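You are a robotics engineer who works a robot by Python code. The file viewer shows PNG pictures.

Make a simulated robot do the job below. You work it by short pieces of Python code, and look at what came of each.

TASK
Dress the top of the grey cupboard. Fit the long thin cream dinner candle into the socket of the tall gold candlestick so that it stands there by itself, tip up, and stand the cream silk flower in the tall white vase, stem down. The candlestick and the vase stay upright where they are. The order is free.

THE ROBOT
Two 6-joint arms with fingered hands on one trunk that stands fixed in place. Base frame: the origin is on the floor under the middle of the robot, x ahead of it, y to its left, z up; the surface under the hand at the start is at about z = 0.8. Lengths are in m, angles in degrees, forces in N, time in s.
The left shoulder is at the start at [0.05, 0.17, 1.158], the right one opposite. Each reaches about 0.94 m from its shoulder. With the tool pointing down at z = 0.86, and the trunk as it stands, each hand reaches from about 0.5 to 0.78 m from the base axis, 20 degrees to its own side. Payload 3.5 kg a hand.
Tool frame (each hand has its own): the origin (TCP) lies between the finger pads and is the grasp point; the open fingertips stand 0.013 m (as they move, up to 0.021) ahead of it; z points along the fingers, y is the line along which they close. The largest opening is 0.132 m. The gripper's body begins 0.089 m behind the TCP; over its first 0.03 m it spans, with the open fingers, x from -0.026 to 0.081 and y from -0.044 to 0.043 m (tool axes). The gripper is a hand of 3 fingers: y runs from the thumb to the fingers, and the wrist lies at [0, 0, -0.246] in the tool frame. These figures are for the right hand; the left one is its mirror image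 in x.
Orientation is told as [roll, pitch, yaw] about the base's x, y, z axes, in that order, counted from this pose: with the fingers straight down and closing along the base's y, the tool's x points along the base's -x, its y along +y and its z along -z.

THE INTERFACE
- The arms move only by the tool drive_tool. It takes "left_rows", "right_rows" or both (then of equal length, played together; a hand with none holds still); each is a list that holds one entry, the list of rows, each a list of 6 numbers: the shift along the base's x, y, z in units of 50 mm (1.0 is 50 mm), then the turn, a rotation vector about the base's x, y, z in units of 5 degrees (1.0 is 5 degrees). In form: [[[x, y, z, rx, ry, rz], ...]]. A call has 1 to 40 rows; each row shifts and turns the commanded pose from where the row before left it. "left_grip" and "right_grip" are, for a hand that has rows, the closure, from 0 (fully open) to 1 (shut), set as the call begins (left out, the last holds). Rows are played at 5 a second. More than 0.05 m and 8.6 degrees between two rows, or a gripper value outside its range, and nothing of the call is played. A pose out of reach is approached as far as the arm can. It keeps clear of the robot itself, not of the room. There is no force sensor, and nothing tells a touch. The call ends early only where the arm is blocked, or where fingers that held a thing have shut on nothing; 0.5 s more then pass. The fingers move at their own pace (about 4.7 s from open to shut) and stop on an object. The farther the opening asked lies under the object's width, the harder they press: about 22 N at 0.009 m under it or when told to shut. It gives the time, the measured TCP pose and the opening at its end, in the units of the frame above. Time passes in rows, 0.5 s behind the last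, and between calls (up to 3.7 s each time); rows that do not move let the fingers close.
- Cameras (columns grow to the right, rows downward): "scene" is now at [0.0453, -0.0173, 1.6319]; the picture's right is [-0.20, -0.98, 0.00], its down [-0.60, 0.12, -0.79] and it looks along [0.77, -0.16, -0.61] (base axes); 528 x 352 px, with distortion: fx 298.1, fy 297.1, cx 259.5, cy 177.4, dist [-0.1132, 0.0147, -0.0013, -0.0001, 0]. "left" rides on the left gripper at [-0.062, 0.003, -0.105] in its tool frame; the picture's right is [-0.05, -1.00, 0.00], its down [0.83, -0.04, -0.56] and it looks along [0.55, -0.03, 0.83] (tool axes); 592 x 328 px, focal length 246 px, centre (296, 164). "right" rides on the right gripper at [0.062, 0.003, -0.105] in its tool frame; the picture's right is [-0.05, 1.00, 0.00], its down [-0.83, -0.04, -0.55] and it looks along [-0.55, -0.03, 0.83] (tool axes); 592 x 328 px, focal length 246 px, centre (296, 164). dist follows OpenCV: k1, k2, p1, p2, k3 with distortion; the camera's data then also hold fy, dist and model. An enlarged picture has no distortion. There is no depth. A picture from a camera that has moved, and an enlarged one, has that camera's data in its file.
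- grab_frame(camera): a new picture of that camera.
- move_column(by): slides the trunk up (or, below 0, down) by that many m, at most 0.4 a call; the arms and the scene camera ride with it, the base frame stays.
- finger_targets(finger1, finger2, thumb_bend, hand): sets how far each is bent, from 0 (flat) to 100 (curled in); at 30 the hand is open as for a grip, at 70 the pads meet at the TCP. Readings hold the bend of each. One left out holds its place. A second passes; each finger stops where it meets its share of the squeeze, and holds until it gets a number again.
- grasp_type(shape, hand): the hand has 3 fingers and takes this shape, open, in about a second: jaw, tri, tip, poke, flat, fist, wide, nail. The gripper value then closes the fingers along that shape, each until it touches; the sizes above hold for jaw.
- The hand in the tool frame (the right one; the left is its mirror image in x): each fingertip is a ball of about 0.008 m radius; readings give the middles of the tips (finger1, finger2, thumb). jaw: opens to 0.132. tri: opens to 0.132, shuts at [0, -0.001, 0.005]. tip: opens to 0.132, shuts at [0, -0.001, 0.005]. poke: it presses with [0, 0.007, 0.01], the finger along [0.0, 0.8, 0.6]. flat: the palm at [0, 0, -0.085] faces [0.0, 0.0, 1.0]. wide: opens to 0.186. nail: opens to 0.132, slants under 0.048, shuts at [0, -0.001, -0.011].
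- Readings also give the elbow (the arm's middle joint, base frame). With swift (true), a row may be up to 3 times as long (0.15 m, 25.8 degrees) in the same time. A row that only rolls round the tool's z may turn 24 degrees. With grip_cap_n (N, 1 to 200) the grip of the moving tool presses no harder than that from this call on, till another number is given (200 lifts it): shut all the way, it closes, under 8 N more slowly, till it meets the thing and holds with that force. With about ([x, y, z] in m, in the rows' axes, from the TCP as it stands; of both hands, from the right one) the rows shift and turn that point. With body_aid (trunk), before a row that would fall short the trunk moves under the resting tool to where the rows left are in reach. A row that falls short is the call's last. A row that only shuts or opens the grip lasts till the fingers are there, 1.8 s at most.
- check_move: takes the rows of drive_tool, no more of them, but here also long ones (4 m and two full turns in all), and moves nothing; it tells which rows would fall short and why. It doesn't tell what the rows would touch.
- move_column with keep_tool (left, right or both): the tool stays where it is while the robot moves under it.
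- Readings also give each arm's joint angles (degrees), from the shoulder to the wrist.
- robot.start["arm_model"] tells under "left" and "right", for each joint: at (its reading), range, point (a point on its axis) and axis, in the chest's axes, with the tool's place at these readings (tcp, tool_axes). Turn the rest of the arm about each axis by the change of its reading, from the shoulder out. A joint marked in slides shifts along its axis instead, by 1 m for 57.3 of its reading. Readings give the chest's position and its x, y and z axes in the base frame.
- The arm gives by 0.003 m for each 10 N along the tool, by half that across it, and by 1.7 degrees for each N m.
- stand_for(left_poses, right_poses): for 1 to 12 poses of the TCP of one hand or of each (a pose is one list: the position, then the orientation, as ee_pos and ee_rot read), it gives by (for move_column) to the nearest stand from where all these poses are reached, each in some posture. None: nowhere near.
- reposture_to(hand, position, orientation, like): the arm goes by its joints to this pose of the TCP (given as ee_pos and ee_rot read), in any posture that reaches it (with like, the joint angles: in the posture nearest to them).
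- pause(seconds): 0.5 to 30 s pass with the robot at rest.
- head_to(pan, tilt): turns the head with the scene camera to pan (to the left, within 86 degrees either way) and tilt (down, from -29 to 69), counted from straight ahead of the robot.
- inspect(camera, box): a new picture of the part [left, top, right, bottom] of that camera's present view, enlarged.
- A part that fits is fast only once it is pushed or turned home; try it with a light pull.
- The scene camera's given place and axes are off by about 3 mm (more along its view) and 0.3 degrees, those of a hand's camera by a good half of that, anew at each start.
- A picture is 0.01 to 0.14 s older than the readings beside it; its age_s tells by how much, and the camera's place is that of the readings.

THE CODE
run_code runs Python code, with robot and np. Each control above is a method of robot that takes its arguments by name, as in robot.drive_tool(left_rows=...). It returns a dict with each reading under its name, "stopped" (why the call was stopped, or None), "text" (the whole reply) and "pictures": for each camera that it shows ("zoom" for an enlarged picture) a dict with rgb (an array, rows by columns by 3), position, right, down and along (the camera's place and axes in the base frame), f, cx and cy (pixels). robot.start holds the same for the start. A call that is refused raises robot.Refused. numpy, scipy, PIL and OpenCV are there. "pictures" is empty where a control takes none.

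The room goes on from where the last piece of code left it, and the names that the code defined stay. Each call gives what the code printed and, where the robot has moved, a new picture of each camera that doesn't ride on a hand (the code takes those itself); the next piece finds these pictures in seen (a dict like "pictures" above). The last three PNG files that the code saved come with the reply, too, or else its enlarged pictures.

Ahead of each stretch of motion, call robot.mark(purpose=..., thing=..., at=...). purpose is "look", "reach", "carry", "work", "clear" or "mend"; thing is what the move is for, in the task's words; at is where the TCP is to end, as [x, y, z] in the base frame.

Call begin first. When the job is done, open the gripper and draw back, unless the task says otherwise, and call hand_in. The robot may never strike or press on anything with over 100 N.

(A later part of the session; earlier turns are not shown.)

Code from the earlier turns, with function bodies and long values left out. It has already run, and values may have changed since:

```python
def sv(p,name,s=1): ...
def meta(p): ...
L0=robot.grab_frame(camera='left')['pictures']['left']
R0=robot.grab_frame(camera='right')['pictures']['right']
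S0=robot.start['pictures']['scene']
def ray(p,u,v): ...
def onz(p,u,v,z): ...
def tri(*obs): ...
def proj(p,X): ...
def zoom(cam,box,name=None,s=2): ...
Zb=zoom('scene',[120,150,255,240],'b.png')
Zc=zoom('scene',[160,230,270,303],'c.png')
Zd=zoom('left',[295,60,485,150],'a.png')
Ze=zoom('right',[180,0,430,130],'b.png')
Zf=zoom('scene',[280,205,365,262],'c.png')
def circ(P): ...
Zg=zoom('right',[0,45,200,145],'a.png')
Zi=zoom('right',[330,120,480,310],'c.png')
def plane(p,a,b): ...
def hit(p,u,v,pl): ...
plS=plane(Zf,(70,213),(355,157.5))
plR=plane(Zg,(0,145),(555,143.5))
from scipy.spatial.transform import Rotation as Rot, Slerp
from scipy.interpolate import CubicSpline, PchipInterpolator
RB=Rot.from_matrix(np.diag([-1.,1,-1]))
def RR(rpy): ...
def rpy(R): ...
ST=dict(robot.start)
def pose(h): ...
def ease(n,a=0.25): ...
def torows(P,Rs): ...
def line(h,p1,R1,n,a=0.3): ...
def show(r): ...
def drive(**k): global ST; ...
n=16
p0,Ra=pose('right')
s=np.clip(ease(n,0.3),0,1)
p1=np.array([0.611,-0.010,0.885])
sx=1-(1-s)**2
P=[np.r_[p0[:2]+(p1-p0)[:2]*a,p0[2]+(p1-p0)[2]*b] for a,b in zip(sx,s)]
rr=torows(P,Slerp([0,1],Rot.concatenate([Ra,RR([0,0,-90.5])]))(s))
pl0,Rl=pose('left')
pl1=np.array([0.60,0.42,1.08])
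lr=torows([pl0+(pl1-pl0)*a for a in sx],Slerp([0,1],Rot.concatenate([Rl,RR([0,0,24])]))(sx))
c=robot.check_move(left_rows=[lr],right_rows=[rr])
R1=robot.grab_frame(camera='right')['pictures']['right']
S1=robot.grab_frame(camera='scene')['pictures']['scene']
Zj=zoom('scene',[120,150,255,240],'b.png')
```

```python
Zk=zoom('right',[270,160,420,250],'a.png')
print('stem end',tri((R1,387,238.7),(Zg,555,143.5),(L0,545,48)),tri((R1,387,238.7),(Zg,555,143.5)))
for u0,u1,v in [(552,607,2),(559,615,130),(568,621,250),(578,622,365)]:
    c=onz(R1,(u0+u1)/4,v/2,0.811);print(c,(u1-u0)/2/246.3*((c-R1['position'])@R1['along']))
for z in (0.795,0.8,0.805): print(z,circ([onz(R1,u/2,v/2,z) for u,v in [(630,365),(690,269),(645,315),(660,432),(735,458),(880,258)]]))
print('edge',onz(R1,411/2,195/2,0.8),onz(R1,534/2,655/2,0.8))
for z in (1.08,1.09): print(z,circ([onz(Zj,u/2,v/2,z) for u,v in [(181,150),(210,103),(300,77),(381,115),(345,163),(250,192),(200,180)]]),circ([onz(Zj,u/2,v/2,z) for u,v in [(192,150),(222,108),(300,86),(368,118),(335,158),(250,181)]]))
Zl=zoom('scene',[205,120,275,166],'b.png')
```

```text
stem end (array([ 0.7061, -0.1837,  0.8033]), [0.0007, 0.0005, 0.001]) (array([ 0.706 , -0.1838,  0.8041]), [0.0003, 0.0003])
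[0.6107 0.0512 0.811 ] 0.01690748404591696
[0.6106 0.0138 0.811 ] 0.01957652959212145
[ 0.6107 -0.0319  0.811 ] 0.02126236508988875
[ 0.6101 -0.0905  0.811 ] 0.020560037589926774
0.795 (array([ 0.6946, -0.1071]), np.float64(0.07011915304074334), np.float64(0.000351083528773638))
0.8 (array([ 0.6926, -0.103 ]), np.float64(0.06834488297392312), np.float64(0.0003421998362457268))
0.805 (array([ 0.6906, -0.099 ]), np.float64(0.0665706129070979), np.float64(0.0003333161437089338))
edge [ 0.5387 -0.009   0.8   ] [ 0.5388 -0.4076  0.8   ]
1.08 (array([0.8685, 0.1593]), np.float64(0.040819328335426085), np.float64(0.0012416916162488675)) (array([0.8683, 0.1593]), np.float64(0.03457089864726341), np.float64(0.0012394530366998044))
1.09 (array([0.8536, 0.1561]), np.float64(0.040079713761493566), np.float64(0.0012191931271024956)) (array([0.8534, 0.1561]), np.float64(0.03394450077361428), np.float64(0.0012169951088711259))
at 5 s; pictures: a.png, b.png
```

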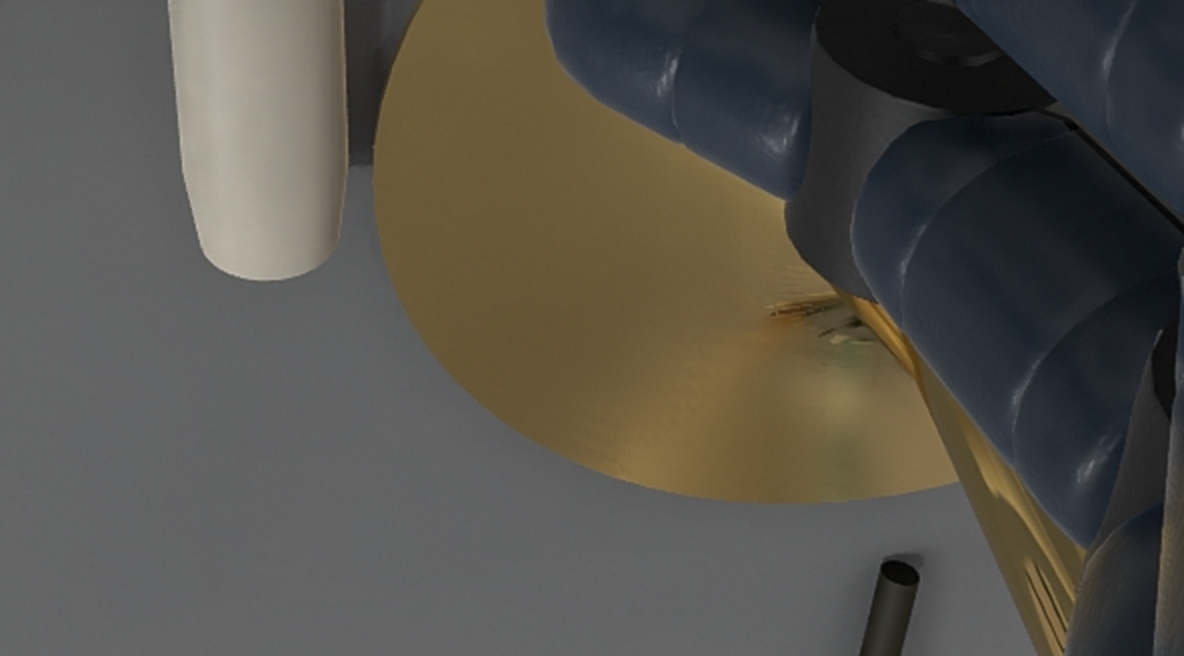

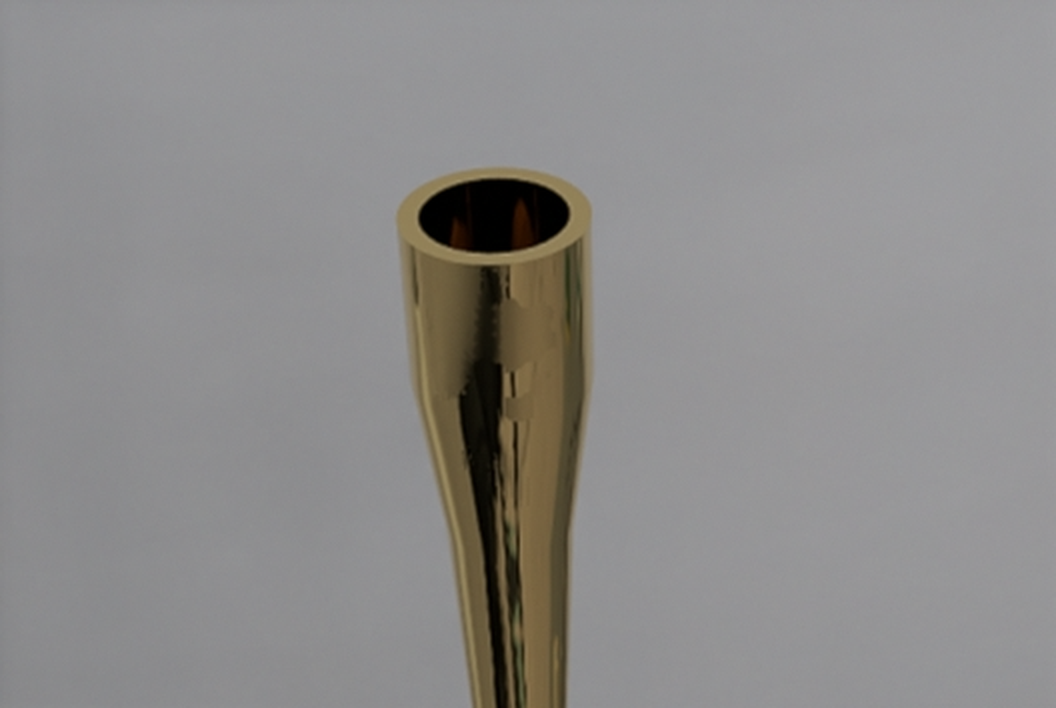

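```python
def shift(d,n,rot=(0,0,0),a=0.3):
    s=np.diff(ease(n,a)); return [[float(x) for x in np.r_[np.array(d)*k/0.05,np.array(rot)*k/5]] for k in s]
r=drive(right_rows=shift([0.0,0,-0.0705],7))
R2=robot.grab_frame(camera='right')['pictures']['right'];sv(R2,'a.png',2)
Zm=zoom('scene',[185,245,255,292],'b.png')
```

```text
stopped None
time_s 6.5
left_ee_pos [0.6004, 0.4204, 1.0808]
right_ee_pos [0.6124, -0.008, 0.8166]
right_ee_rot [-0.2, -0.1, -90.3]
right_width 0.0433
right_bend [57.0, 57.0, 57.0]
right_fingertips [[0.0121, 0.0301, 0.0052], [-0.0125, 0.0297, 0.0057], [-0.0005, -0.0317, 0.0044]]
right_joint angles [-16.0, 80.8, 0.0, 9.8, 0.0, -81.0, 16.3]
chest position [0.0002, 0.0011, 1.1565]
at 7 s; pictures: scene, a.png, b.png
```

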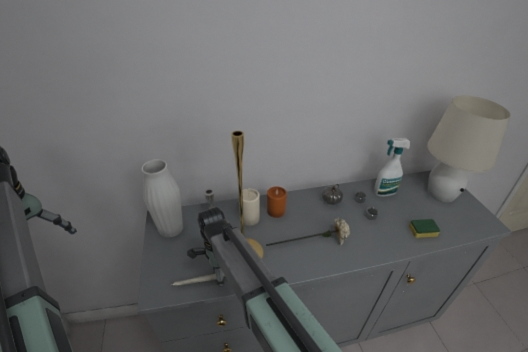

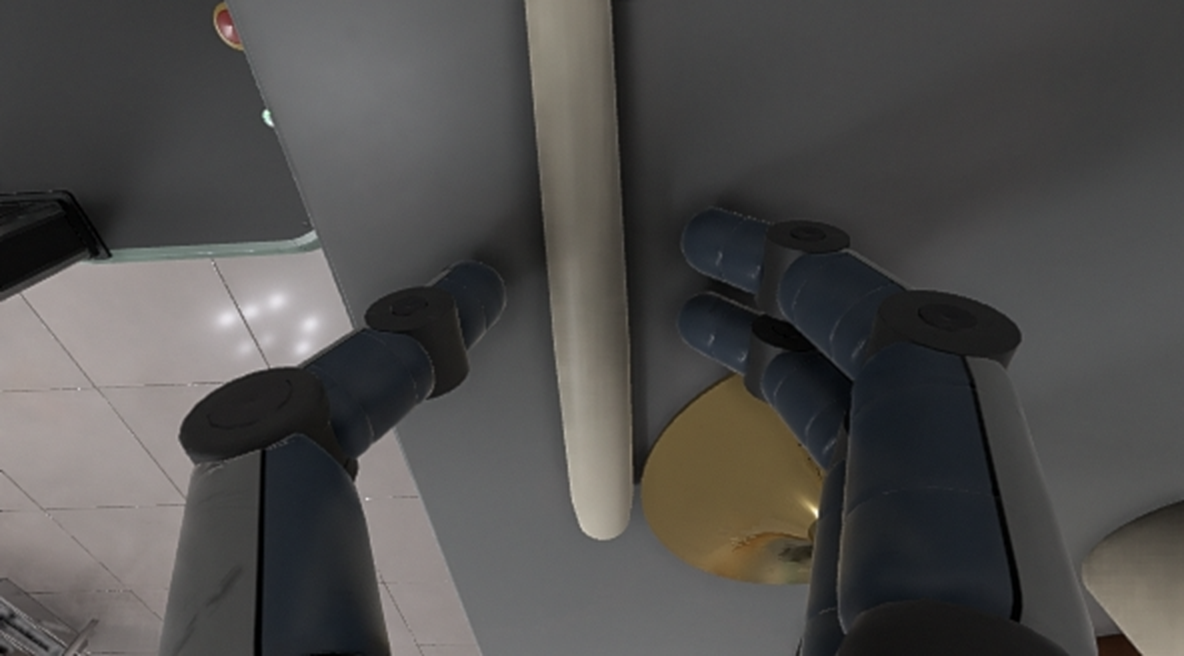

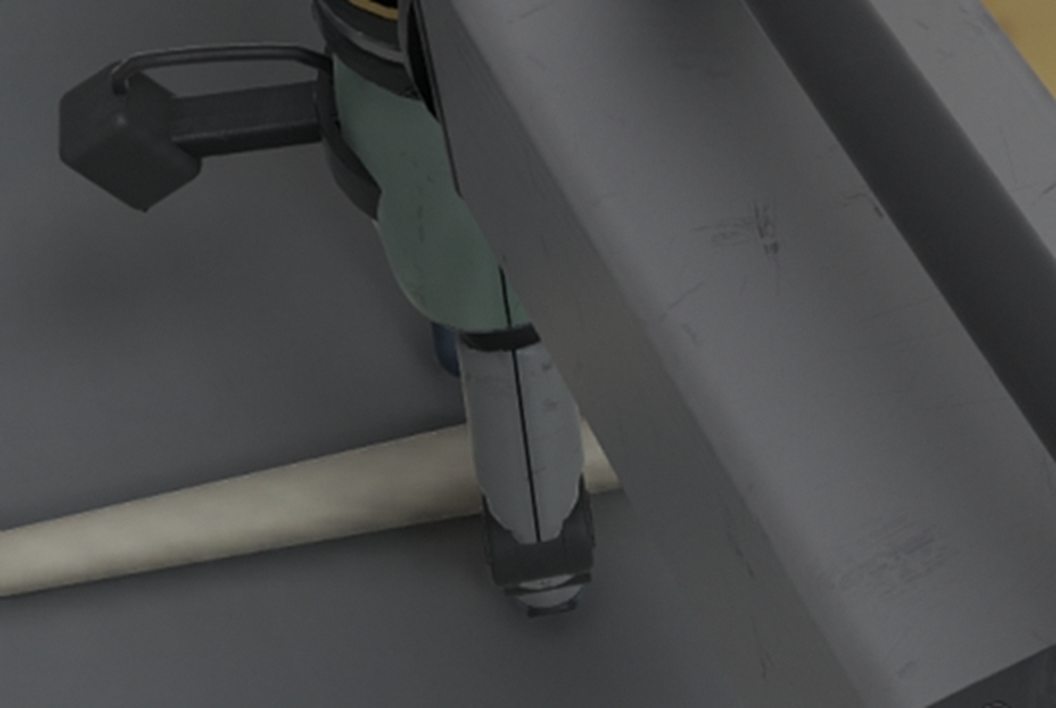

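```python
Z6=[0.]*6
r=drive(right_rows=shift([-0.0007,0,-0.0012],2)+[Z6]*7,right_grip=1.0)
R3=robot.grab_frame(camera='right')['pictures']['right'];sv(R3,'a.png',2)
```

```text
stopped None
time_s 9.7
left_ee_pos [0.6005, 0.4204, 1.0807]
right_ee_pos [0.6101, -0.0084, 0.815]
right_ee_rot [-0.2, -0.1, -90.3]
right_width 0.0133
right_bend [66.0, 65.0, 66.0]
right_fingertips [[0.0118, 0.0148, 0.0057], [-0.0117, 0.0157, 0.0048], [0.0006, -0.0143, 0.0042]]
right_joint angles [-16.0, 80.7, 0.0, 9.8, 0.0, -80.9, 16.3]
chest position [0.0002, 0.001, 1.1565]
at 10 s; pictures: scene, a.png
```

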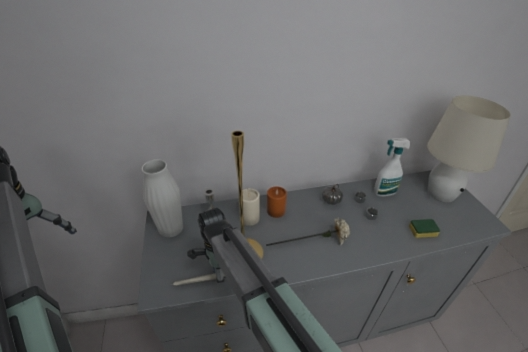

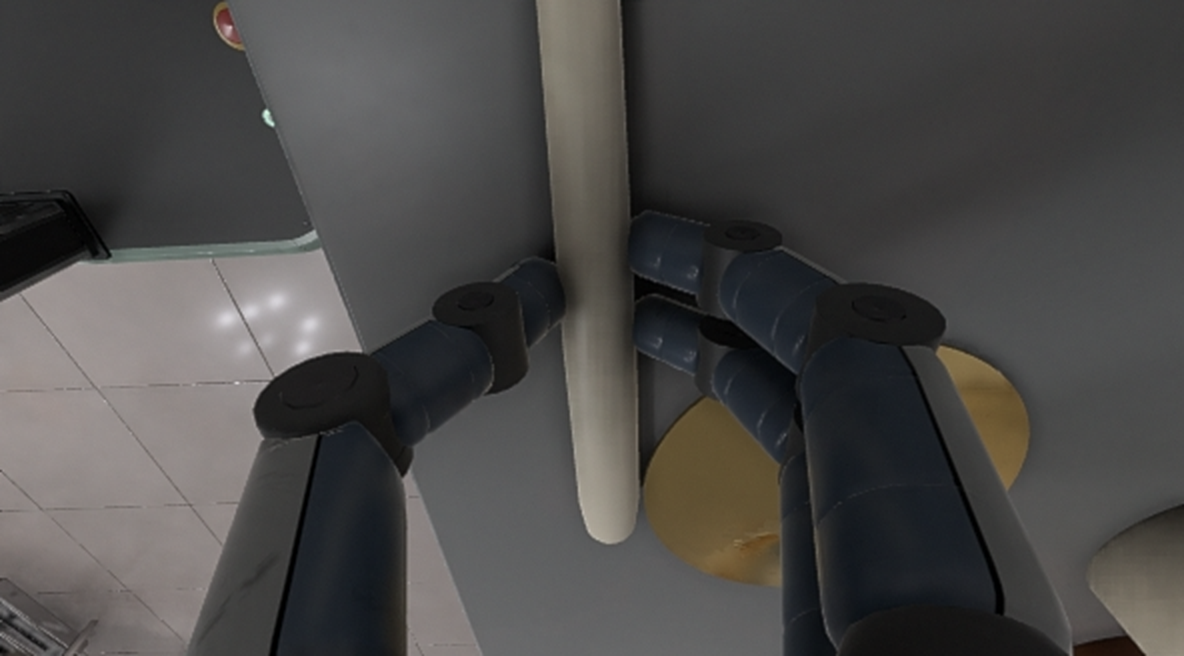

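```python
Zn=zoom('right',[240,100,360,190],'a.png')
Zo=zoom('left',[380,30,592,170],'b.png')
def Rhoriz(yaw,camup=True):
    z=np.array([np.cos(np.radians(yaw)),np.sin(np.radians(yaw)),0]);x=np.array([0,0,1. if camup else -1.])
    return Rot.from_matrix(np.c_[x,np.cross(z,x),z])
def fk_wrist(p,R): return p+R.apply([0,0,-0.246])
def ik(p,R,sh=np.array([0.05,-0.17,1.158])):
    w=fk_wrist(p,R);d=w-sh;L=np.linalg.norm(d);az=np.arctan2(d[1],d[0]);el=np.arcsin(d[2]/L)
    A=Rot.from_euler('z',az)*Rot.from_euler('y',-el)
    M=(A.inv()*R).as_matrix(); z=M[:,2]
    j5=-np.arccos(z[0]); j4=np.arctan2(z[1],-z[2])
    B=Rot.from_euler('x',j4)*Rot.from_euler('y',-(j5+np.pi/2))
    N=(B.inv()*A.inv()*R*RB.inv()).as_rotvec()[2]
    j6=-np.degrees(N)-90; j6=(j6+180)%360-180
    return np.round([-np.degrees(az),90+np.degrees(el),L*100,np.degrees(j4),np.degrees(j5),j6],1),w
print(ik(*pose('right')))
from scipy.spatial.transform import RotationSpline
def spline(h,ts,Ps,Rs,n,a=0.15):
    p0,R0_=pose(h); ts=np.r_[0,ts]/ts[-1]; s=np.clip(ease(n,a),0,1)
    P=PchipInterpolator(ts,np.vstack([p0]+[np.array(p) for p in Ps]))(s)
    rv=np.array([np.zeros(3)]+[(R*R0_.inv()).as_rotvec() for R in Rs])
    R=Rot.from_rotvec(PchipInterpolator(ts,rv)(s))*R0_
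    return P,R
Rg=pose('right')[1]; Rend=Rhoriz(55)
sl=Slerp([0,1],Rot.concatenate([Rg,Rend]))
P,Rs=spline('right',[1,2.5,4.5,6,7,8],[[0.603,-0.008,0.88],[0.58,-0.01,1.02],[0.575,-0.02,1.24],[0.60,-0.045,1.37],[0.645,-0.075,1.395],[0.685,-0.105,1.392]],[sl(0.0),sl(0.25),sl(0.7),sl(0.97),sl(1.),sl(1.)],28)
for p,R in zip(P,Rs):
    b=p+R.apply([-0.097,0,0.005]); print(p,*ik(p,R),b,round(np.linalg.norm(b[:2]-[0.69,-0.101]),3))
rows=torows(P,Rs);print(np.abs(rows).max(0));print(robot.check_move(right_rows=[rows])['text'])
```

```text
(array([-16.1,  80.6,  59.2,  -0. , -80.8,  16.4]), array([ 0.611, -0.008,  1.061]))
[ 0.6101 -0.0084  0.815 ] [-16.1  80.6  59.2  -0.  -80.8  16.4] [ 0.611 -0.008  1.061] [ 0.6096 -0.1054  0.8102] 0.081
[ 0.6099 -0.0083  0.8182] [-16.1  80.9  59.1  -0.  -81.1  16.4] [ 0.6107 -0.0079  1.0642] [ 0.6093 -0.1053  0.8134] 0.081
[ 0.609  -0.0082  0.828 ] [-16.2  81.8  58.9  -0.  -82.   16.5] [ 0.6099 -0.0078  1.074 ] [ 0.6085 -0.1052  0.8231] 0.082
[ 0.6073 -0.0081  0.8439] [-16.2  83.3  58.5  -0.  -83.5  16.5] [ 0.6082 -0.0076  1.0899] [ 0.6068 -0.1051  0.8391] 0.083
[ 0.6049 -0.008   0.8651] [-16.3  85.4  58.1  -0.  -85.6  16.6] [ 0.6057 -0.0076  1.1111] [ 0.6043 -0.105   0.8602] 0.086
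[ 0.6017 -0.008   0.8891] [-16.3  87.7  57.6   0.2 -87.8  16.7] [ 0.6022 -0.0086  1.1351] [ 0.601  -0.105   0.8839] 0.089
[ 0.5966 -0.0082  0.9163] [-15.4  90.4  56.3   2.6 -88.9  16.6] [ 0.5933 -0.0205  1.162 ] [ 0.5946 -0.1048  0.9064] 0.095
[ 0.5904 -0.0086  0.9461] [-13.6  93.3  54.6   6.9 -89.1  16.5] [ 0.5797 -0.0418  1.1896] [ 0.5862 -0.1039  0.9279] 0.104
[ 0.5846 -0.0092  0.9776] [-11.3  96.3  52.8  12.4 -88.8  16.5] [ 0.5643 -0.0672  1.2157] [ 0.5781 -0.1018  0.9492] 0.112
[ 0.5806 -0.0098  1.0098] [ -8.9  99.2  51.3  18.1 -88.7  16.8] [ 0.5501 -0.0917  1.2397] [ 0.5722 -0.0987  0.9716] 0.118
[ 0.5791 -0.0105  1.0427] [ -6.6 102.   50.3  23.3 -88.8  17.3] [ 0.5387 -0.1132  1.2626] [ 0.5693 -0.095   0.9959] 0.121
[ 0.5778 -0.0115  1.078 ] [ -4.2 104.8  49.4  29.2 -88.7  18.2] [ 0.5264 -0.1354  1.2843] [ 0.5671 -0.0902  1.0221] 0.123
[ 0.5768 -0.0129  1.1148] [ -1.6 107.4  48.6  35.4 -88.2  19.4] [ 0.5133 -0.1572  1.3036] [ 0.5656 -0.0843  1.0499] 0.126
[ 0.5759 -0.0145  1.1518] [  0.9 109.8  47.9  41.8 -87.2  20.9] [ 0.5002 -0.1771  1.3201] [ 0.5649 -0.0774  1.0787] 0.127
[ 0.5754 -0.0164  1.1879] [  3.2 111.8  47.2  48.  -85.8  22.5] [ 0.4877 -0.1941  1.3337] [ 0.565  -0.0702  1.1077] 0.129
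[ 0.575  -0.0186  1.2221] [  5.1 113.6  46.7  53.6 -84.   24.3] [ 0.4765 -0.2077  1.3448] [ 0.5659 -0.0631  1.1362] 0.13
[ 0.5753 -0.0213  1.2539] [  6.6 115.   46.3  58.7 -81.9  25.9] [ 0.4671 -0.2183  1.3539] [ 0.5677 -0.0566  1.1637] 0.13
[ 0.5782 -0.0252  1.2869] [  8.  116.2  46.2  64.  -79.1  27.5] [ 0.4602 -0.2278  1.3615] [ 0.5727 -0.0504  1.1933] 0.128
[ 0.5834 -0.0304  1.319 ] [  9.1 117.   46.2  69.  -75.8  28.7] [ 0.4565 -0.2355  1.368 ] [ 0.5805 -0.0455  1.2231] 0.123
[ 0.5903 -0.0366  1.3468] [  9.9 117.6  46.6  73.  -72.8  29.6] [ 0.4566 -0.2413  1.3739] [ 0.5898 -0.043   1.2499] 0.116
[ 0.598  -0.0433  1.3667] [ 10.6 118.   47.3  75.7 -70.9  30.1] [ 0.4604 -0.2468  1.3798] [ 0.5992 -0.0443  1.2696] 0.107
[ 0.6082 -0.0511  1.3789] [ 11.3 118.1  48.4  77.1 -70.5  30.1] [ 0.469  -0.2538  1.3859] [ 0.6102 -0.0498  1.2818] 0.095
[ 0.6235 -0.061   1.3889] [ 12.1 117.8  50.1  78.4 -70.3  29.7] [ 0.4831 -0.263   1.3914] [ 0.6261 -0.0579  1.2918] 0.077
[ 0.6397 -0.0714  1.3945] [ 12.9 117.2  51.8  79.5 -70.5  29. ] [ 0.4987 -0.2729  1.3947] [ 0.6426 -0.0674  1.2975] 0.058
[ 0.6535 -0.0811  1.395 ] [ 13.7 116.5  53.2  80.1 -71.   28.1] [ 0.5124 -0.2826  1.395 ] [ 0.6564 -0.077   1.298 ] 0.041
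[ 0.6661 -0.0904  1.3946] [ 14.4 115.8  54.4  80.7 -71.5  27.3] [ 0.525  -0.2919  1.3946] [ 0.669  -0.0863  1.2976] 0.026
[ 0.6762 -0.0981  1.3936] [ 15.  115.1  55.5  81.2 -71.9  26.5] [ 0.5351 -0.2996  1.3936] [ 0.6791 -0.094   1.2966] 0.013
[ 0.6828 -0.1032  1.3925] [ 15.3 114.7  56.1  81.5 -72.2  26. ] [ 0.5417 -0.3047  1.3925] [ 0.6856 -0.0991  1.2955] 0.005
[ 0.685 -0.105  1.392] [ 15.5 114.5  56.3  81.6 -72.3  25.9] [ 0.5439 -0.3065  1.392 ] [ 0.6879 -0.1009  1.295 ] 0.002
[0.3238 0.2078 0.7402 1.3356 0.4275 0.4198]
every row is in reach
right fingertips at the last pose, as now bent (base frame): [[0.701, -0.11, 1.404], [0.701, -0.11, 1.38], [0.676, -0.094, 1.392]]
at 10 s; pictures: scene, a.png, b.png
```

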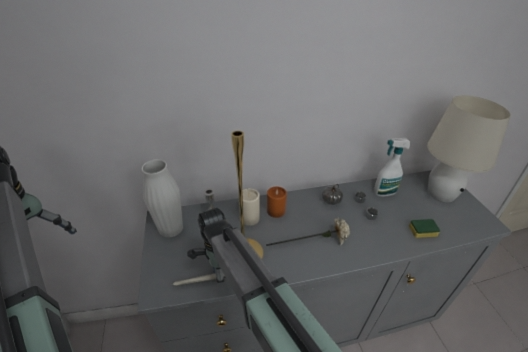

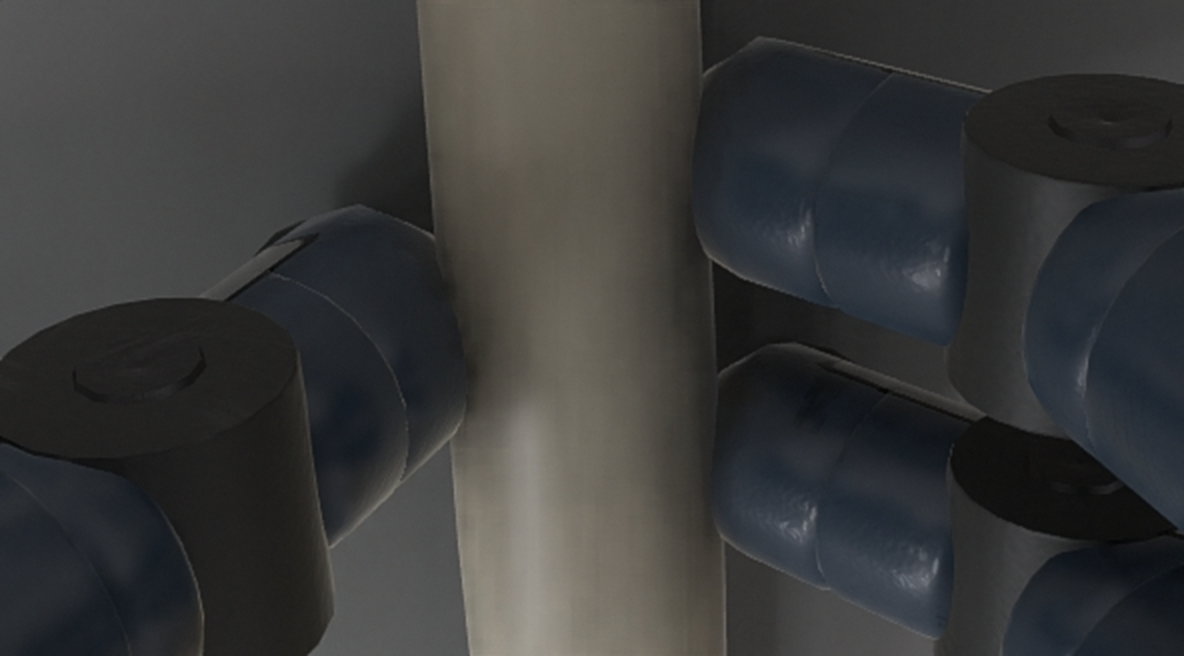

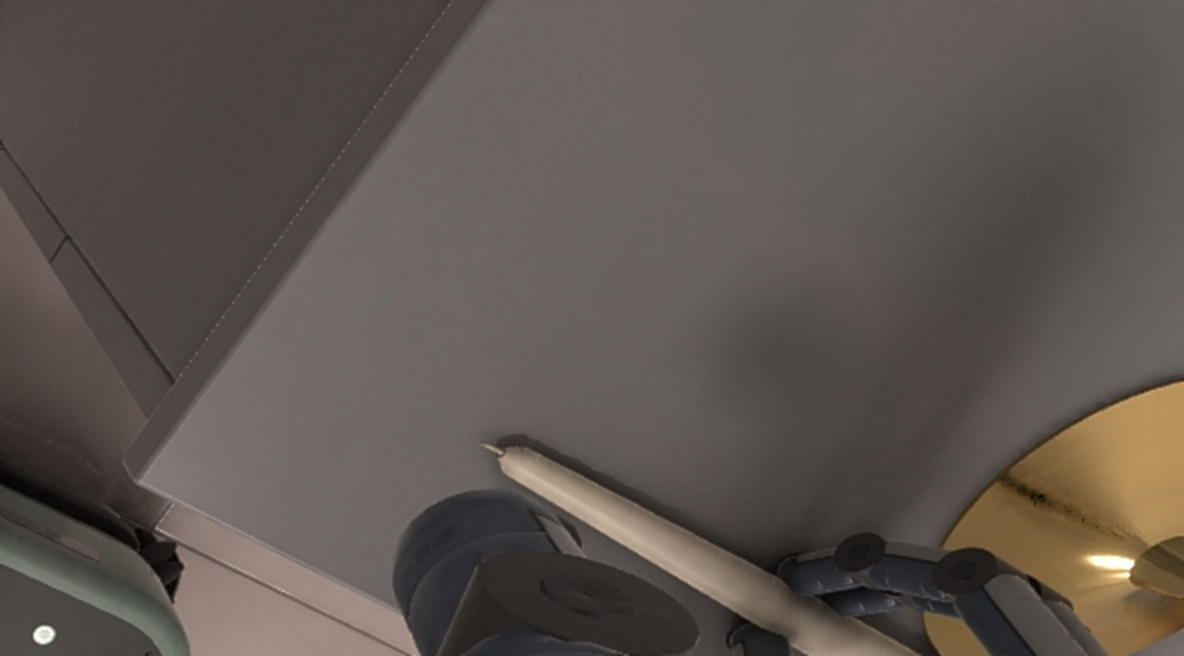

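```python
robot.mark(purpose='carry',thing='long thin cream dinner candle',at=[0.685,-0.105,1.392])
r=drive(right_rows=shift([-0.005,0,0.055],5))
R4=robot.grab_frame(camera='right')['pictures']['right'];sv(R4,'a.png',2)
Zn2=zoom('right',[240,100,360,190],'b.png')
```

```text
stopped stopped in row 5 (right hand): the held thing left the tool; the commanded pose is now the measured one
time_s 11.1
left_ee_pos [0.6004, 0.4204, 1.0807]
right_ee_pos [0.6073, -0.0092, 0.8643]
right_ee_rot [-0.1, 0.0, -90.3]
right_width 0.0
right_bend [70.0, 70.0, 70.0]
right_fingertips [[0.0119, 0.007, 0.0052], [-0.0114, 0.0069, 0.0051], [0.0003, -0.0048, 0.0028]]
right_joint angles [-16.1, 85.5, 0.0, 9.2, 0.0, -85.6, 16.4]
chest position [0.0002, 0.001, 1.1565]
at 11 s; pictures: scene, a.png, b.png
```

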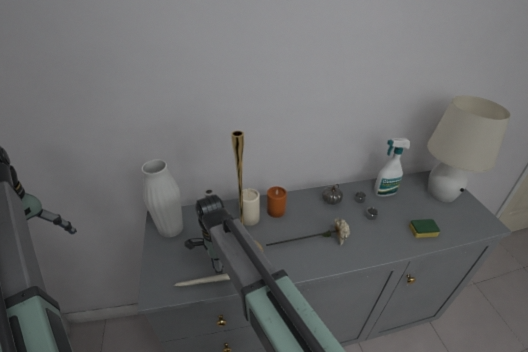

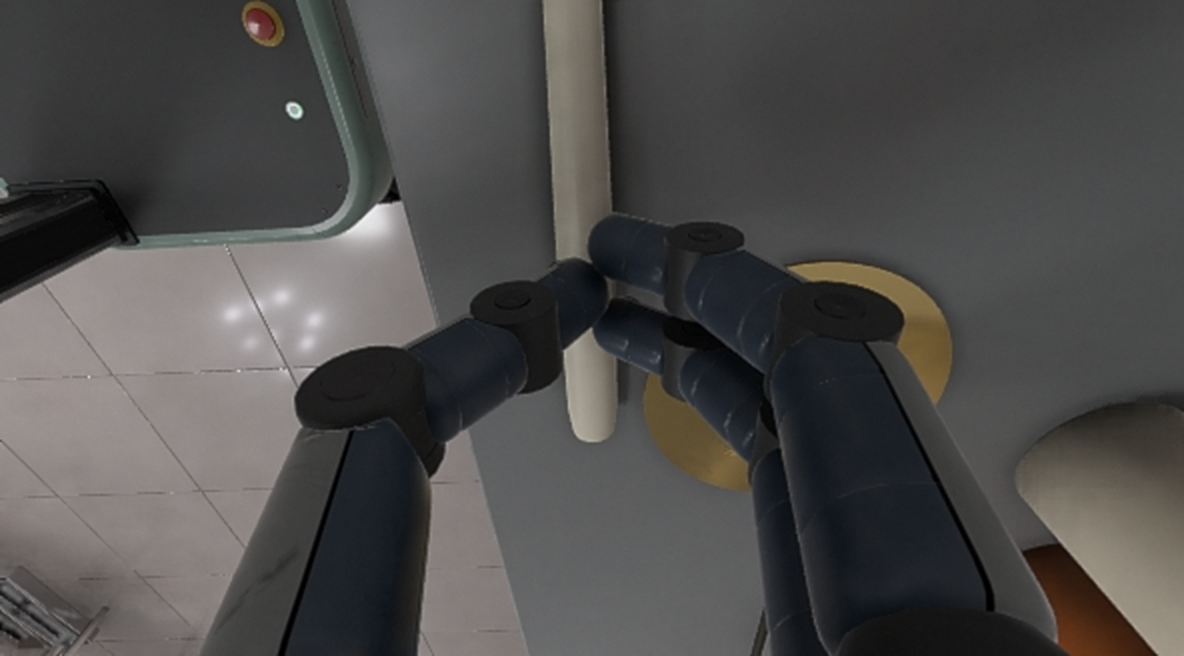

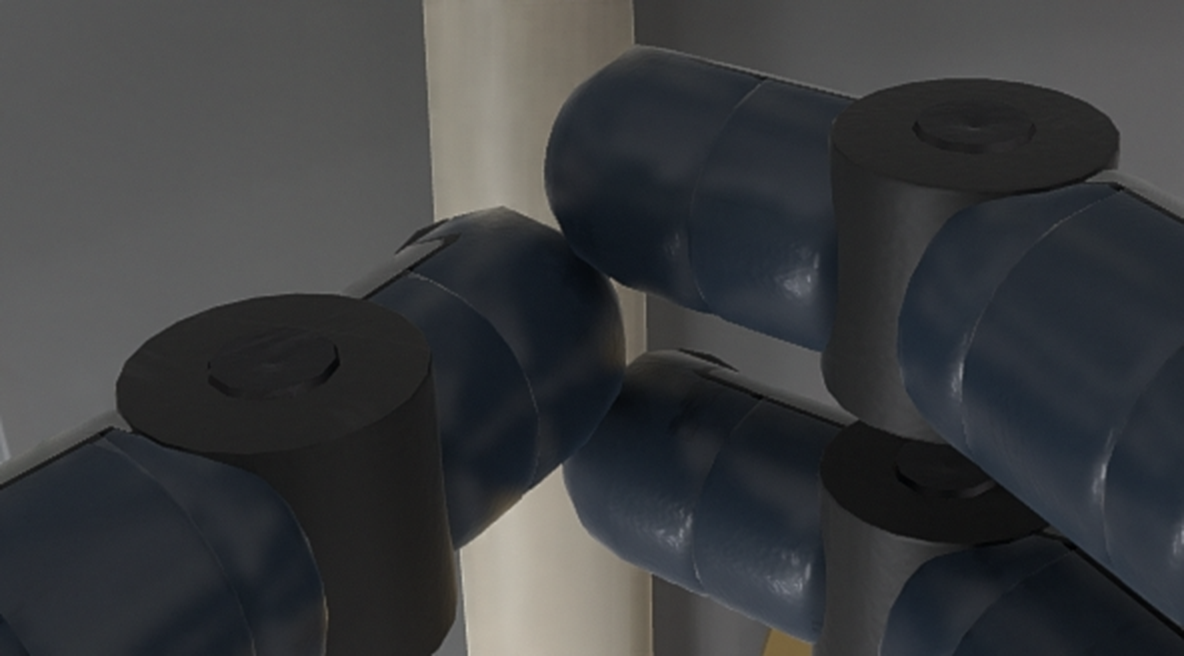

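```python
from scipy.ndimage import map_coordinates, gaussian_filter1d
def prof(p,X0,X1,n=400):
    g=p['rgb'].astype(float).mean(2); t=np.linspace(0,1,n)
    uv=np.array([proj(p,np.array(X0)+(np.array(X1)-X0)*k) for k in t])
    if uv[:,0].min()<0 or uv[:,1].min()<0 or uv[:,0].max()>g.shape[1]-1 or uv[:,1].max()>g.shape[0]-1: return None
    return map_coordinates(g,[uv[:,1]-.5,uv[:,0]-.5],order=3,mode='nearest')
import matplotlib; matplotlib.use('Agg'); import matplotlib.pyplot as plt
fig,ax=plt.subplots(3,1,figsize=(12,10))
for a,y in zip(ax,(0.045,0.02,-0.06)):
    xs=np.linspace(0.59,0.63,400)
    for nm,p in (('R1',R1),('R2',R2),('R4',R4),('Zd',Zd),('Ze',Ze),('Zc',Zc),('Zm',Zm)):
        g=prof(p,[0.59,y,0.811],[0.63,y,0.811])
        if g is None: continue
        a.plot(xs,g,label=nm); d=gaussian_filter1d(g,2,order=1); print(y,nm,round(xs[d.argmax()],4),round(xs[d.argmin()],4),round(xs[d.argmin()]-xs[d.argmax()],4))
    a.legend()
plt.savefig('c.png')
Zp=zoom('right',[240,0,360,66],'a.png'); Zq=zoom('right',[270,120,490,250],'b.png')
```

```text
Traceback (most recent call last):
  File "code13", line 7, in <module>
    import matplotlib; matplotlib.use('Agg'); import matplotlib.pyplot as plt
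    ^^^^^^^^^^^^^^^^^
ModuleNotFoundError: No module named 'matplotlib'
at 11 s; pictures: none, as the robot has not moved
```

```python
Zp=zoom('right',[240,0,360,66],'a.png'); Zq=zoom('right',[270,120,490,250],'b.png')
for y in (0.045,0.02,-0.06):
    xs=np.linspace(0.59,0.63,400)
    for nm,p in (('R1',R1),('R2',R2),('R3',R3),('R4',R4),('Zp',Zp),('Zd',Zd),('Ze',Ze),('Zc',Zc),('Zm',Zm)):
        g=prof(p,[0.59,y,0.811],[0.63,y,0.811])
        if g is None: continue
        d=gaussian_filter1d(g,2,order=1); print(y,nm,round(xs[d.argmax()],4),round(xs[d.argmin()],4),round(xs[d.argmin()]-xs[d.argmax()],4))
Zr=zoom('left',[380,30,592,170],'c.png')
```

```text
0.045 R1 0.6021 0.6186 0.0164
0.045 R2 0.6019 0.6185 0.0165
0.045 R3 0.6045 0.6205 0.0159
0.045 R4 0.5969 0.6137 0.0167
0.045 Zp 0.5971 0.6135 0.0163
0.045 Zd 0.6027 0.6205 0.0177
0.045 Zc 0.5948 0.6155 0.0207
0.045 Zm 0.5948 0.6153 0.0205
0.02 R1 0.6012 0.6196 0.0183
0.02 R2 0.6011 0.6191 0.0179
0.02 R3 0.6038 0.6213 0.0174
0.02 R4 0.5959 0.6139 0.0179
0.02 Zp 0.5959 0.6137 0.0177
0.02 Zd 0.6018 0.6209 0.019
0.02 Zc 0.5947 0.6169 0.0222
0.02 Zm 0.5945 0.617 0.0225
-0.06 R1 0.5995 0.6212 0.0217
-0.06 R2 0.5993 0.6208 0.0215
-0.06 R3 0.6024 0.6231 0.0207
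-0.06 R4 0.5988 0.6052 0.0064
-0.06 Zd 0.5993 0.6217 0.0224
-0.06 Zc 0.6268 0.621 -0.0058
-0.06 Zm 0.609 0.6174 0.0083
at 11 s; pictures: a.png, b.png, c.png
```

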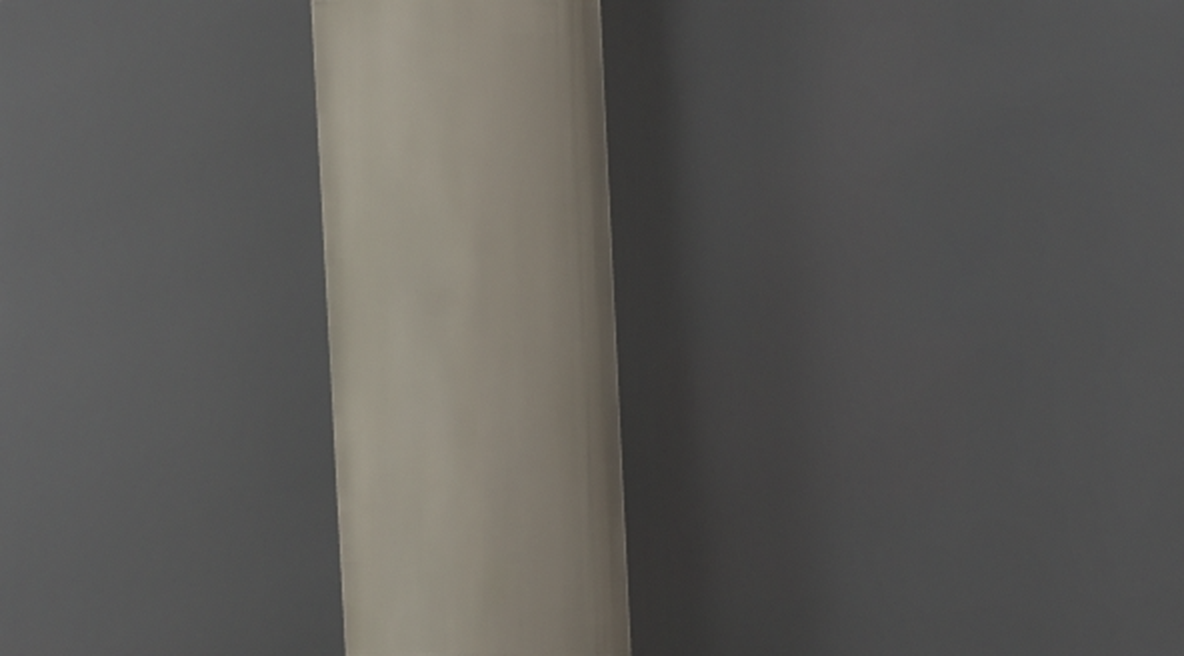

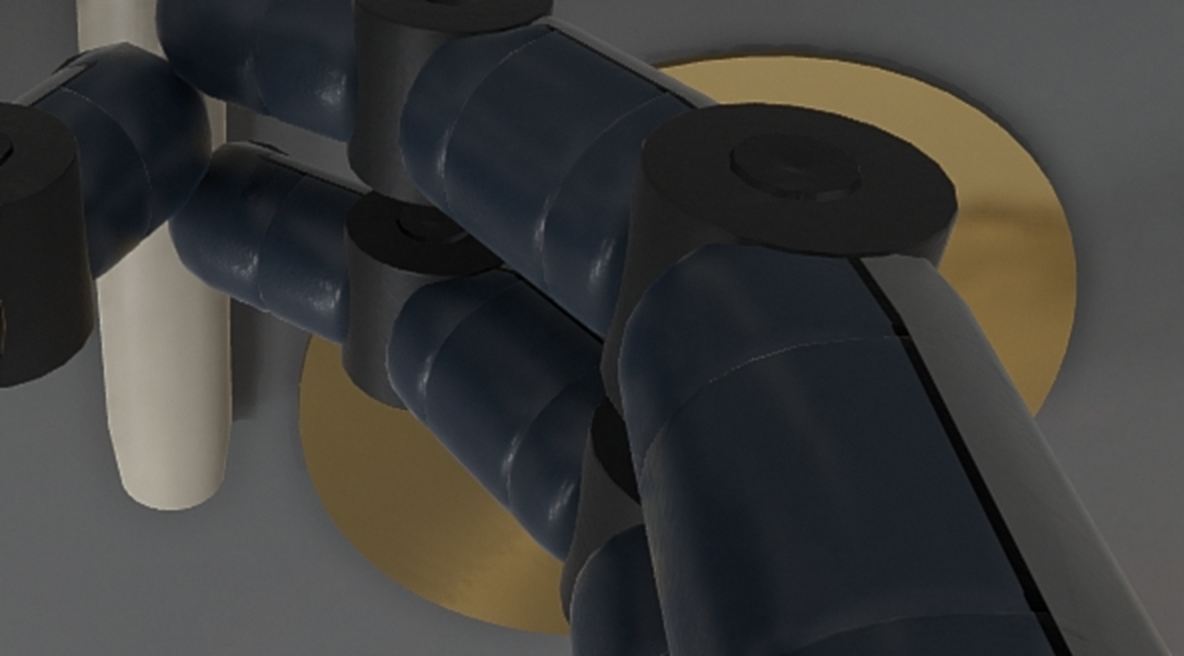

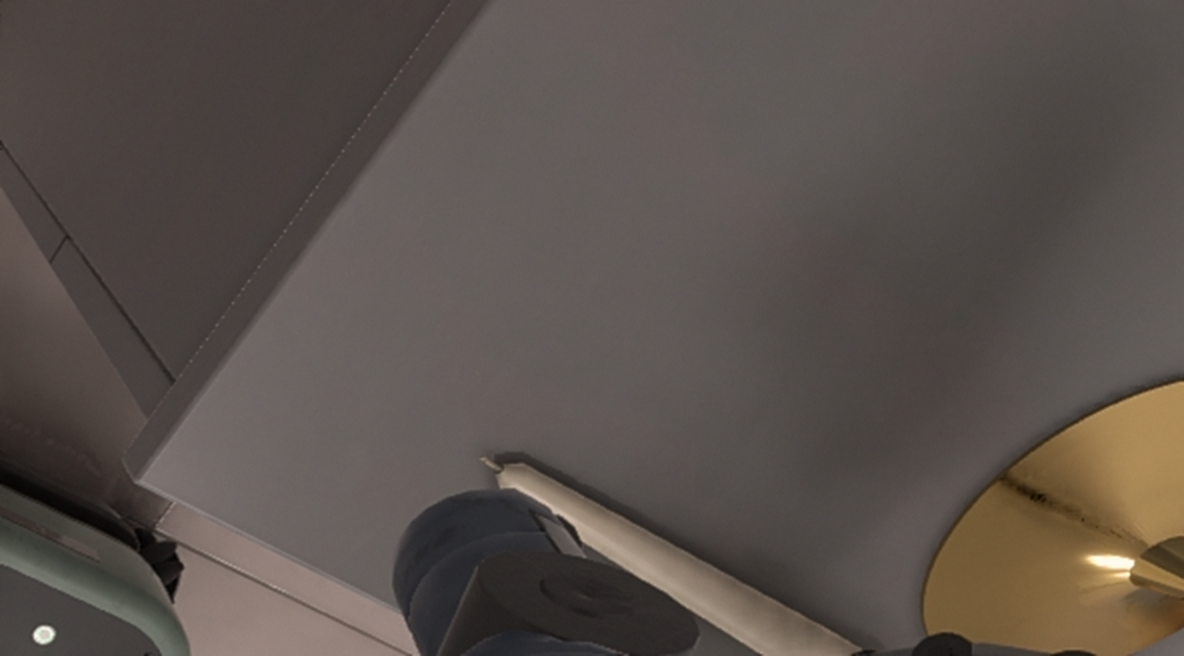

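```python
robot.mark(purpose='mend',thing='long thin cream dinner candle',at=[0.605,-0.02,0.812])
r=robot.grasp_type(shape='nail',hand='right');ST.update(r);show(r)
p,_=pose('right')
r=drive(right_rows=shift(np.array([0.605,-0.02,0.838])-p,14),right_grip=0.755)
R5=robot.grab_frame(camera='right')['pictures']['right'];sv(R5,'a.png',2)
Zs=zoom('right',[220,90,390,184],'b.png')
L5=robot.grab_frame(camera='left')['pictures']['left'];u,v=proj(L5,pose('right')[0]);print(u,v)
Zt=zoom('left',[int(u-50),int(v-28),min(592,int(u+50)),int(v+28)],'c.png')
```

```text
stopped None
time_s 12.0
left_ee_pos [0.6004, 0.4204, 1.0808]
right_ee_pos [0.6076, -0.0088, 0.8645]
right_ee_rot [-0.2, -0.1, -90.3]
right_width 0.1222
right_bend [35.0, 35.0, 33.0]
right_fingertips [[0.0117, 0.0648, 0.0086], [-0.0117, 0.0651, 0.0084], [-0.0002, -0.0705, 0.0056]]
right_joint angles [-16.1, 85.5, 0.0, 9.2, 0.0, -85.7, 16.4]
chest position [0.0002, 0.001, 1.1565]
stopped None
time_s 16.9
left_ee_pos [0.6004, 0.4204, 1.0808]
right_ee_pos [0.6037, -0.0199, 0.8387]
right_ee_rot [-0.2, 0.0, -90.3]
right_width 0.0327
right_bend [65.0, 65.0, 49.0]
right_fingertips [[0.0115, 0.0242, -0.0108], [-0.0124, 0.0248, -0.011], [0.0, -0.0261, -0.0128]]
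right_joint angles [-15.1, 82.9, 0.0, 9.1, 0.0, -83.1, 15.4]
chest position [0.0002, 0.001, 1.1565]
520.1848377769726 175.66983762424627
at 17 s; pictures: scene, a.png, b.png, c.png
```

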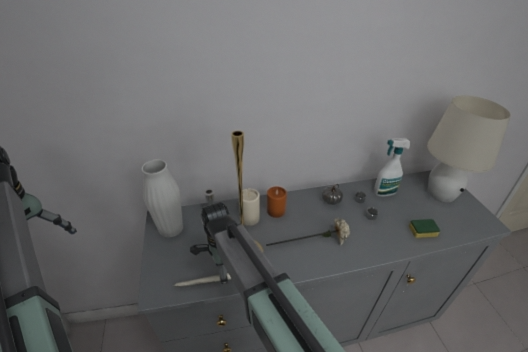

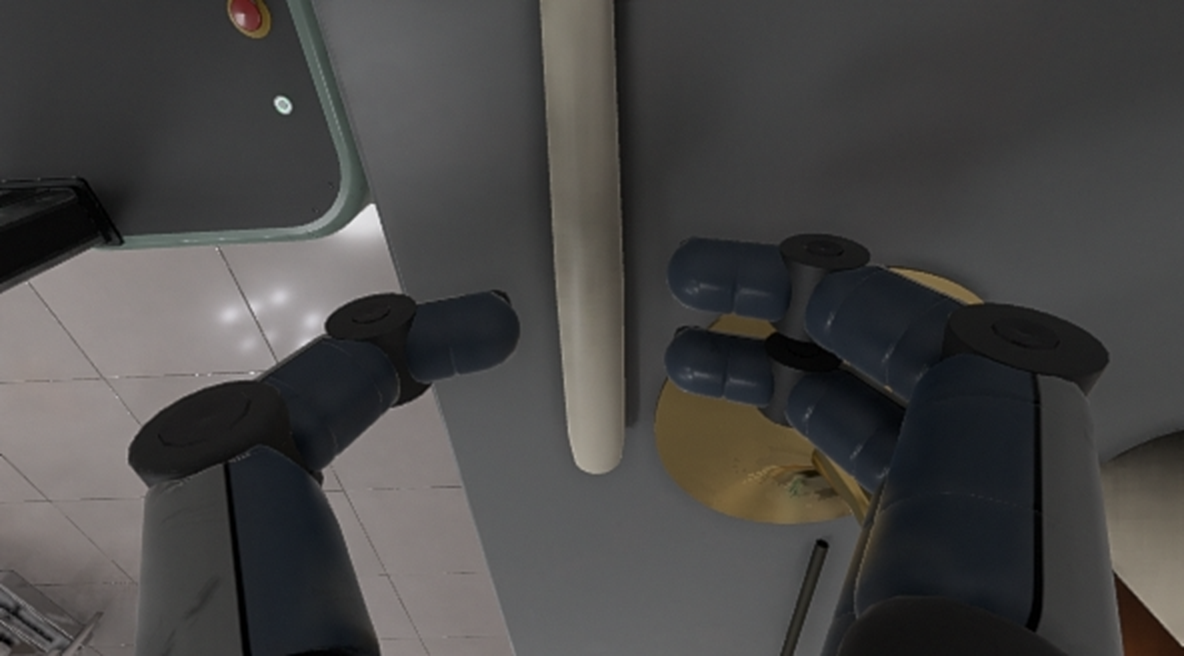

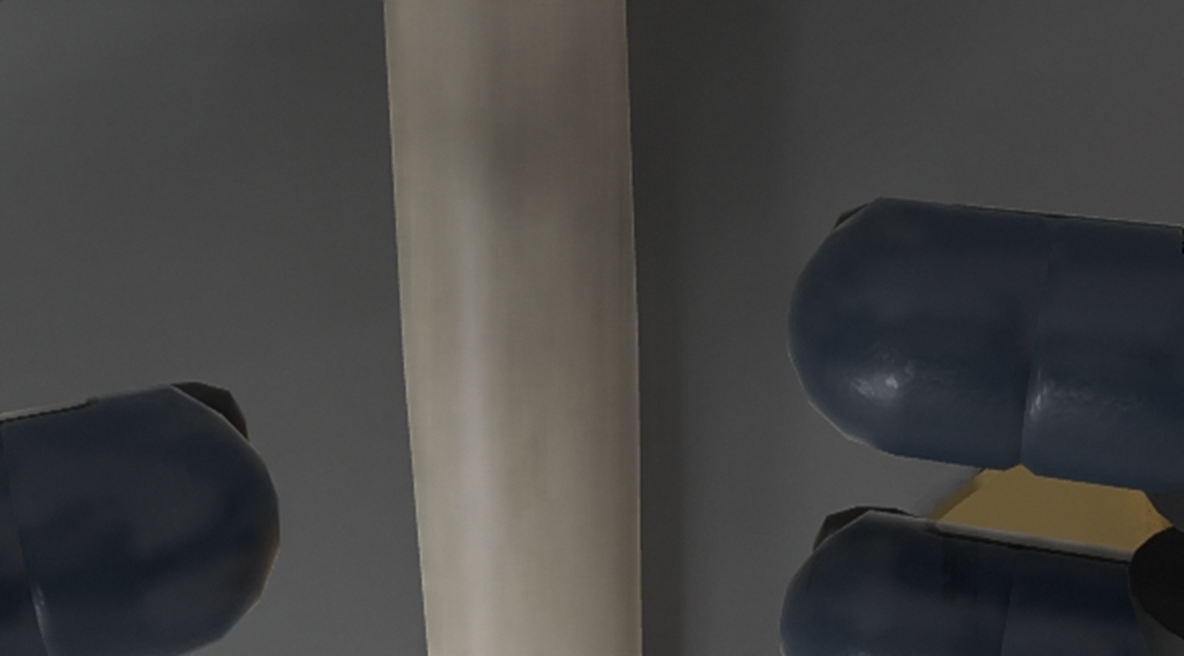

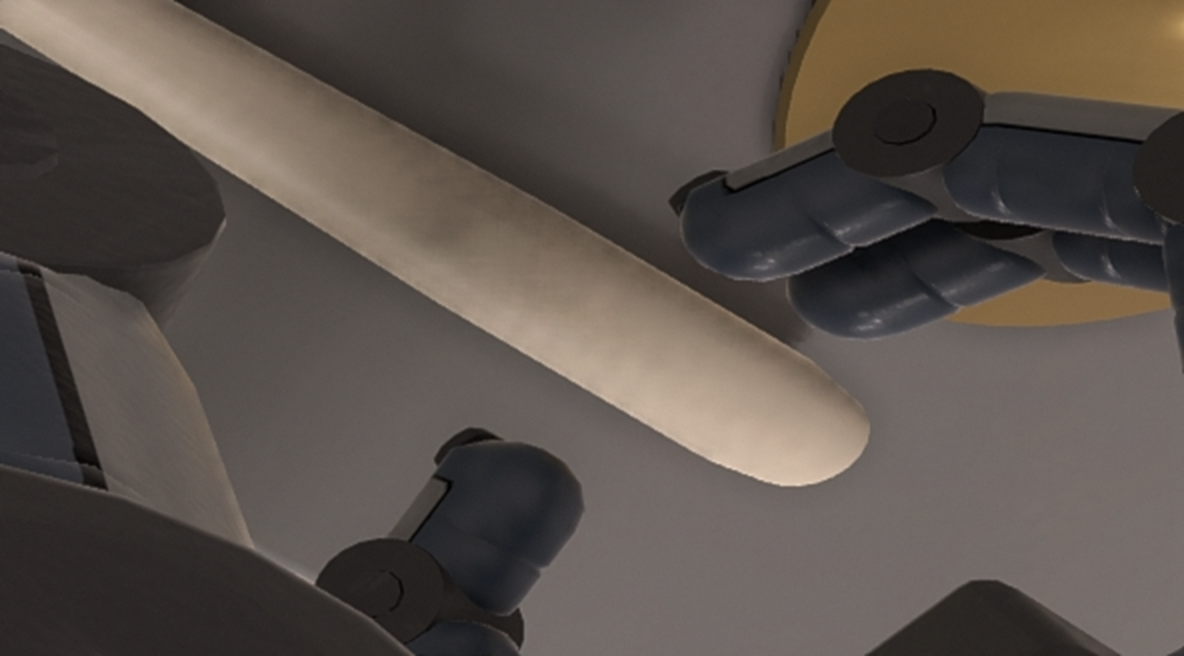

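```python
for u0,u1,v in [(385,626,2),(402,637,330),(428,641,654)]: print(onz(Zs,(u0+u1)/4,v/2,0.81))
print(onz(R5,596/2,440/2,0.811))
p,_=pose('right');xc=onz(Zs,(428+641)/4,654/2,0.81)[0]
r=drive(right_rows=shift([xc+0.0008-p[0],0,0.7975-p[2]],7,a=0.45))
R6=robot.grab_frame(camera='right')['pictures']['right'];sv(R6,'a.png',2)
Zs6=zoom('right',[220,110,390,204],'b.png')
u,v=proj(L5,pose('right')[0]+[0,0,0.012]);print(u,v)
box6=[int(u-50),int(v-28),min(592,int(u+50)),int(v+28)]
Zt6=zoom('left',box6,'c.png')
```

```text
[0.6026 0.0015 0.81  ]
[ 0.602  -0.0273  0.81  ]
[ 0.6013 -0.0635  0.81  ]
[ 0.6003 -0.098   0.811 ]
stopped None
time_s 18.7
left_ee_pos [0.6004, 0.4204, 1.0808]
right_ee_pos [0.6028, -0.0204, 0.7971]
right_ee_rot [-0.2, -0.1, -90.3]
right_width 0.0327
right_bend [65.0, 65.0, 49.0]
right_fingertips [[0.0115, 0.0242, -0.0108], [-0.0124, 0.0248, -0.011], [0.0, -0.0261, -0.0128]]
right_joint angles [-15.2, 78.9, 0.0, 9.4, 0.0, -79.0, 15.5]
chest position [0.0002, 0.001, 1.1565]
507.8024590865014 166.66969169393533
at 19 s; pictures: scene, a.png, b.png, c.png
```

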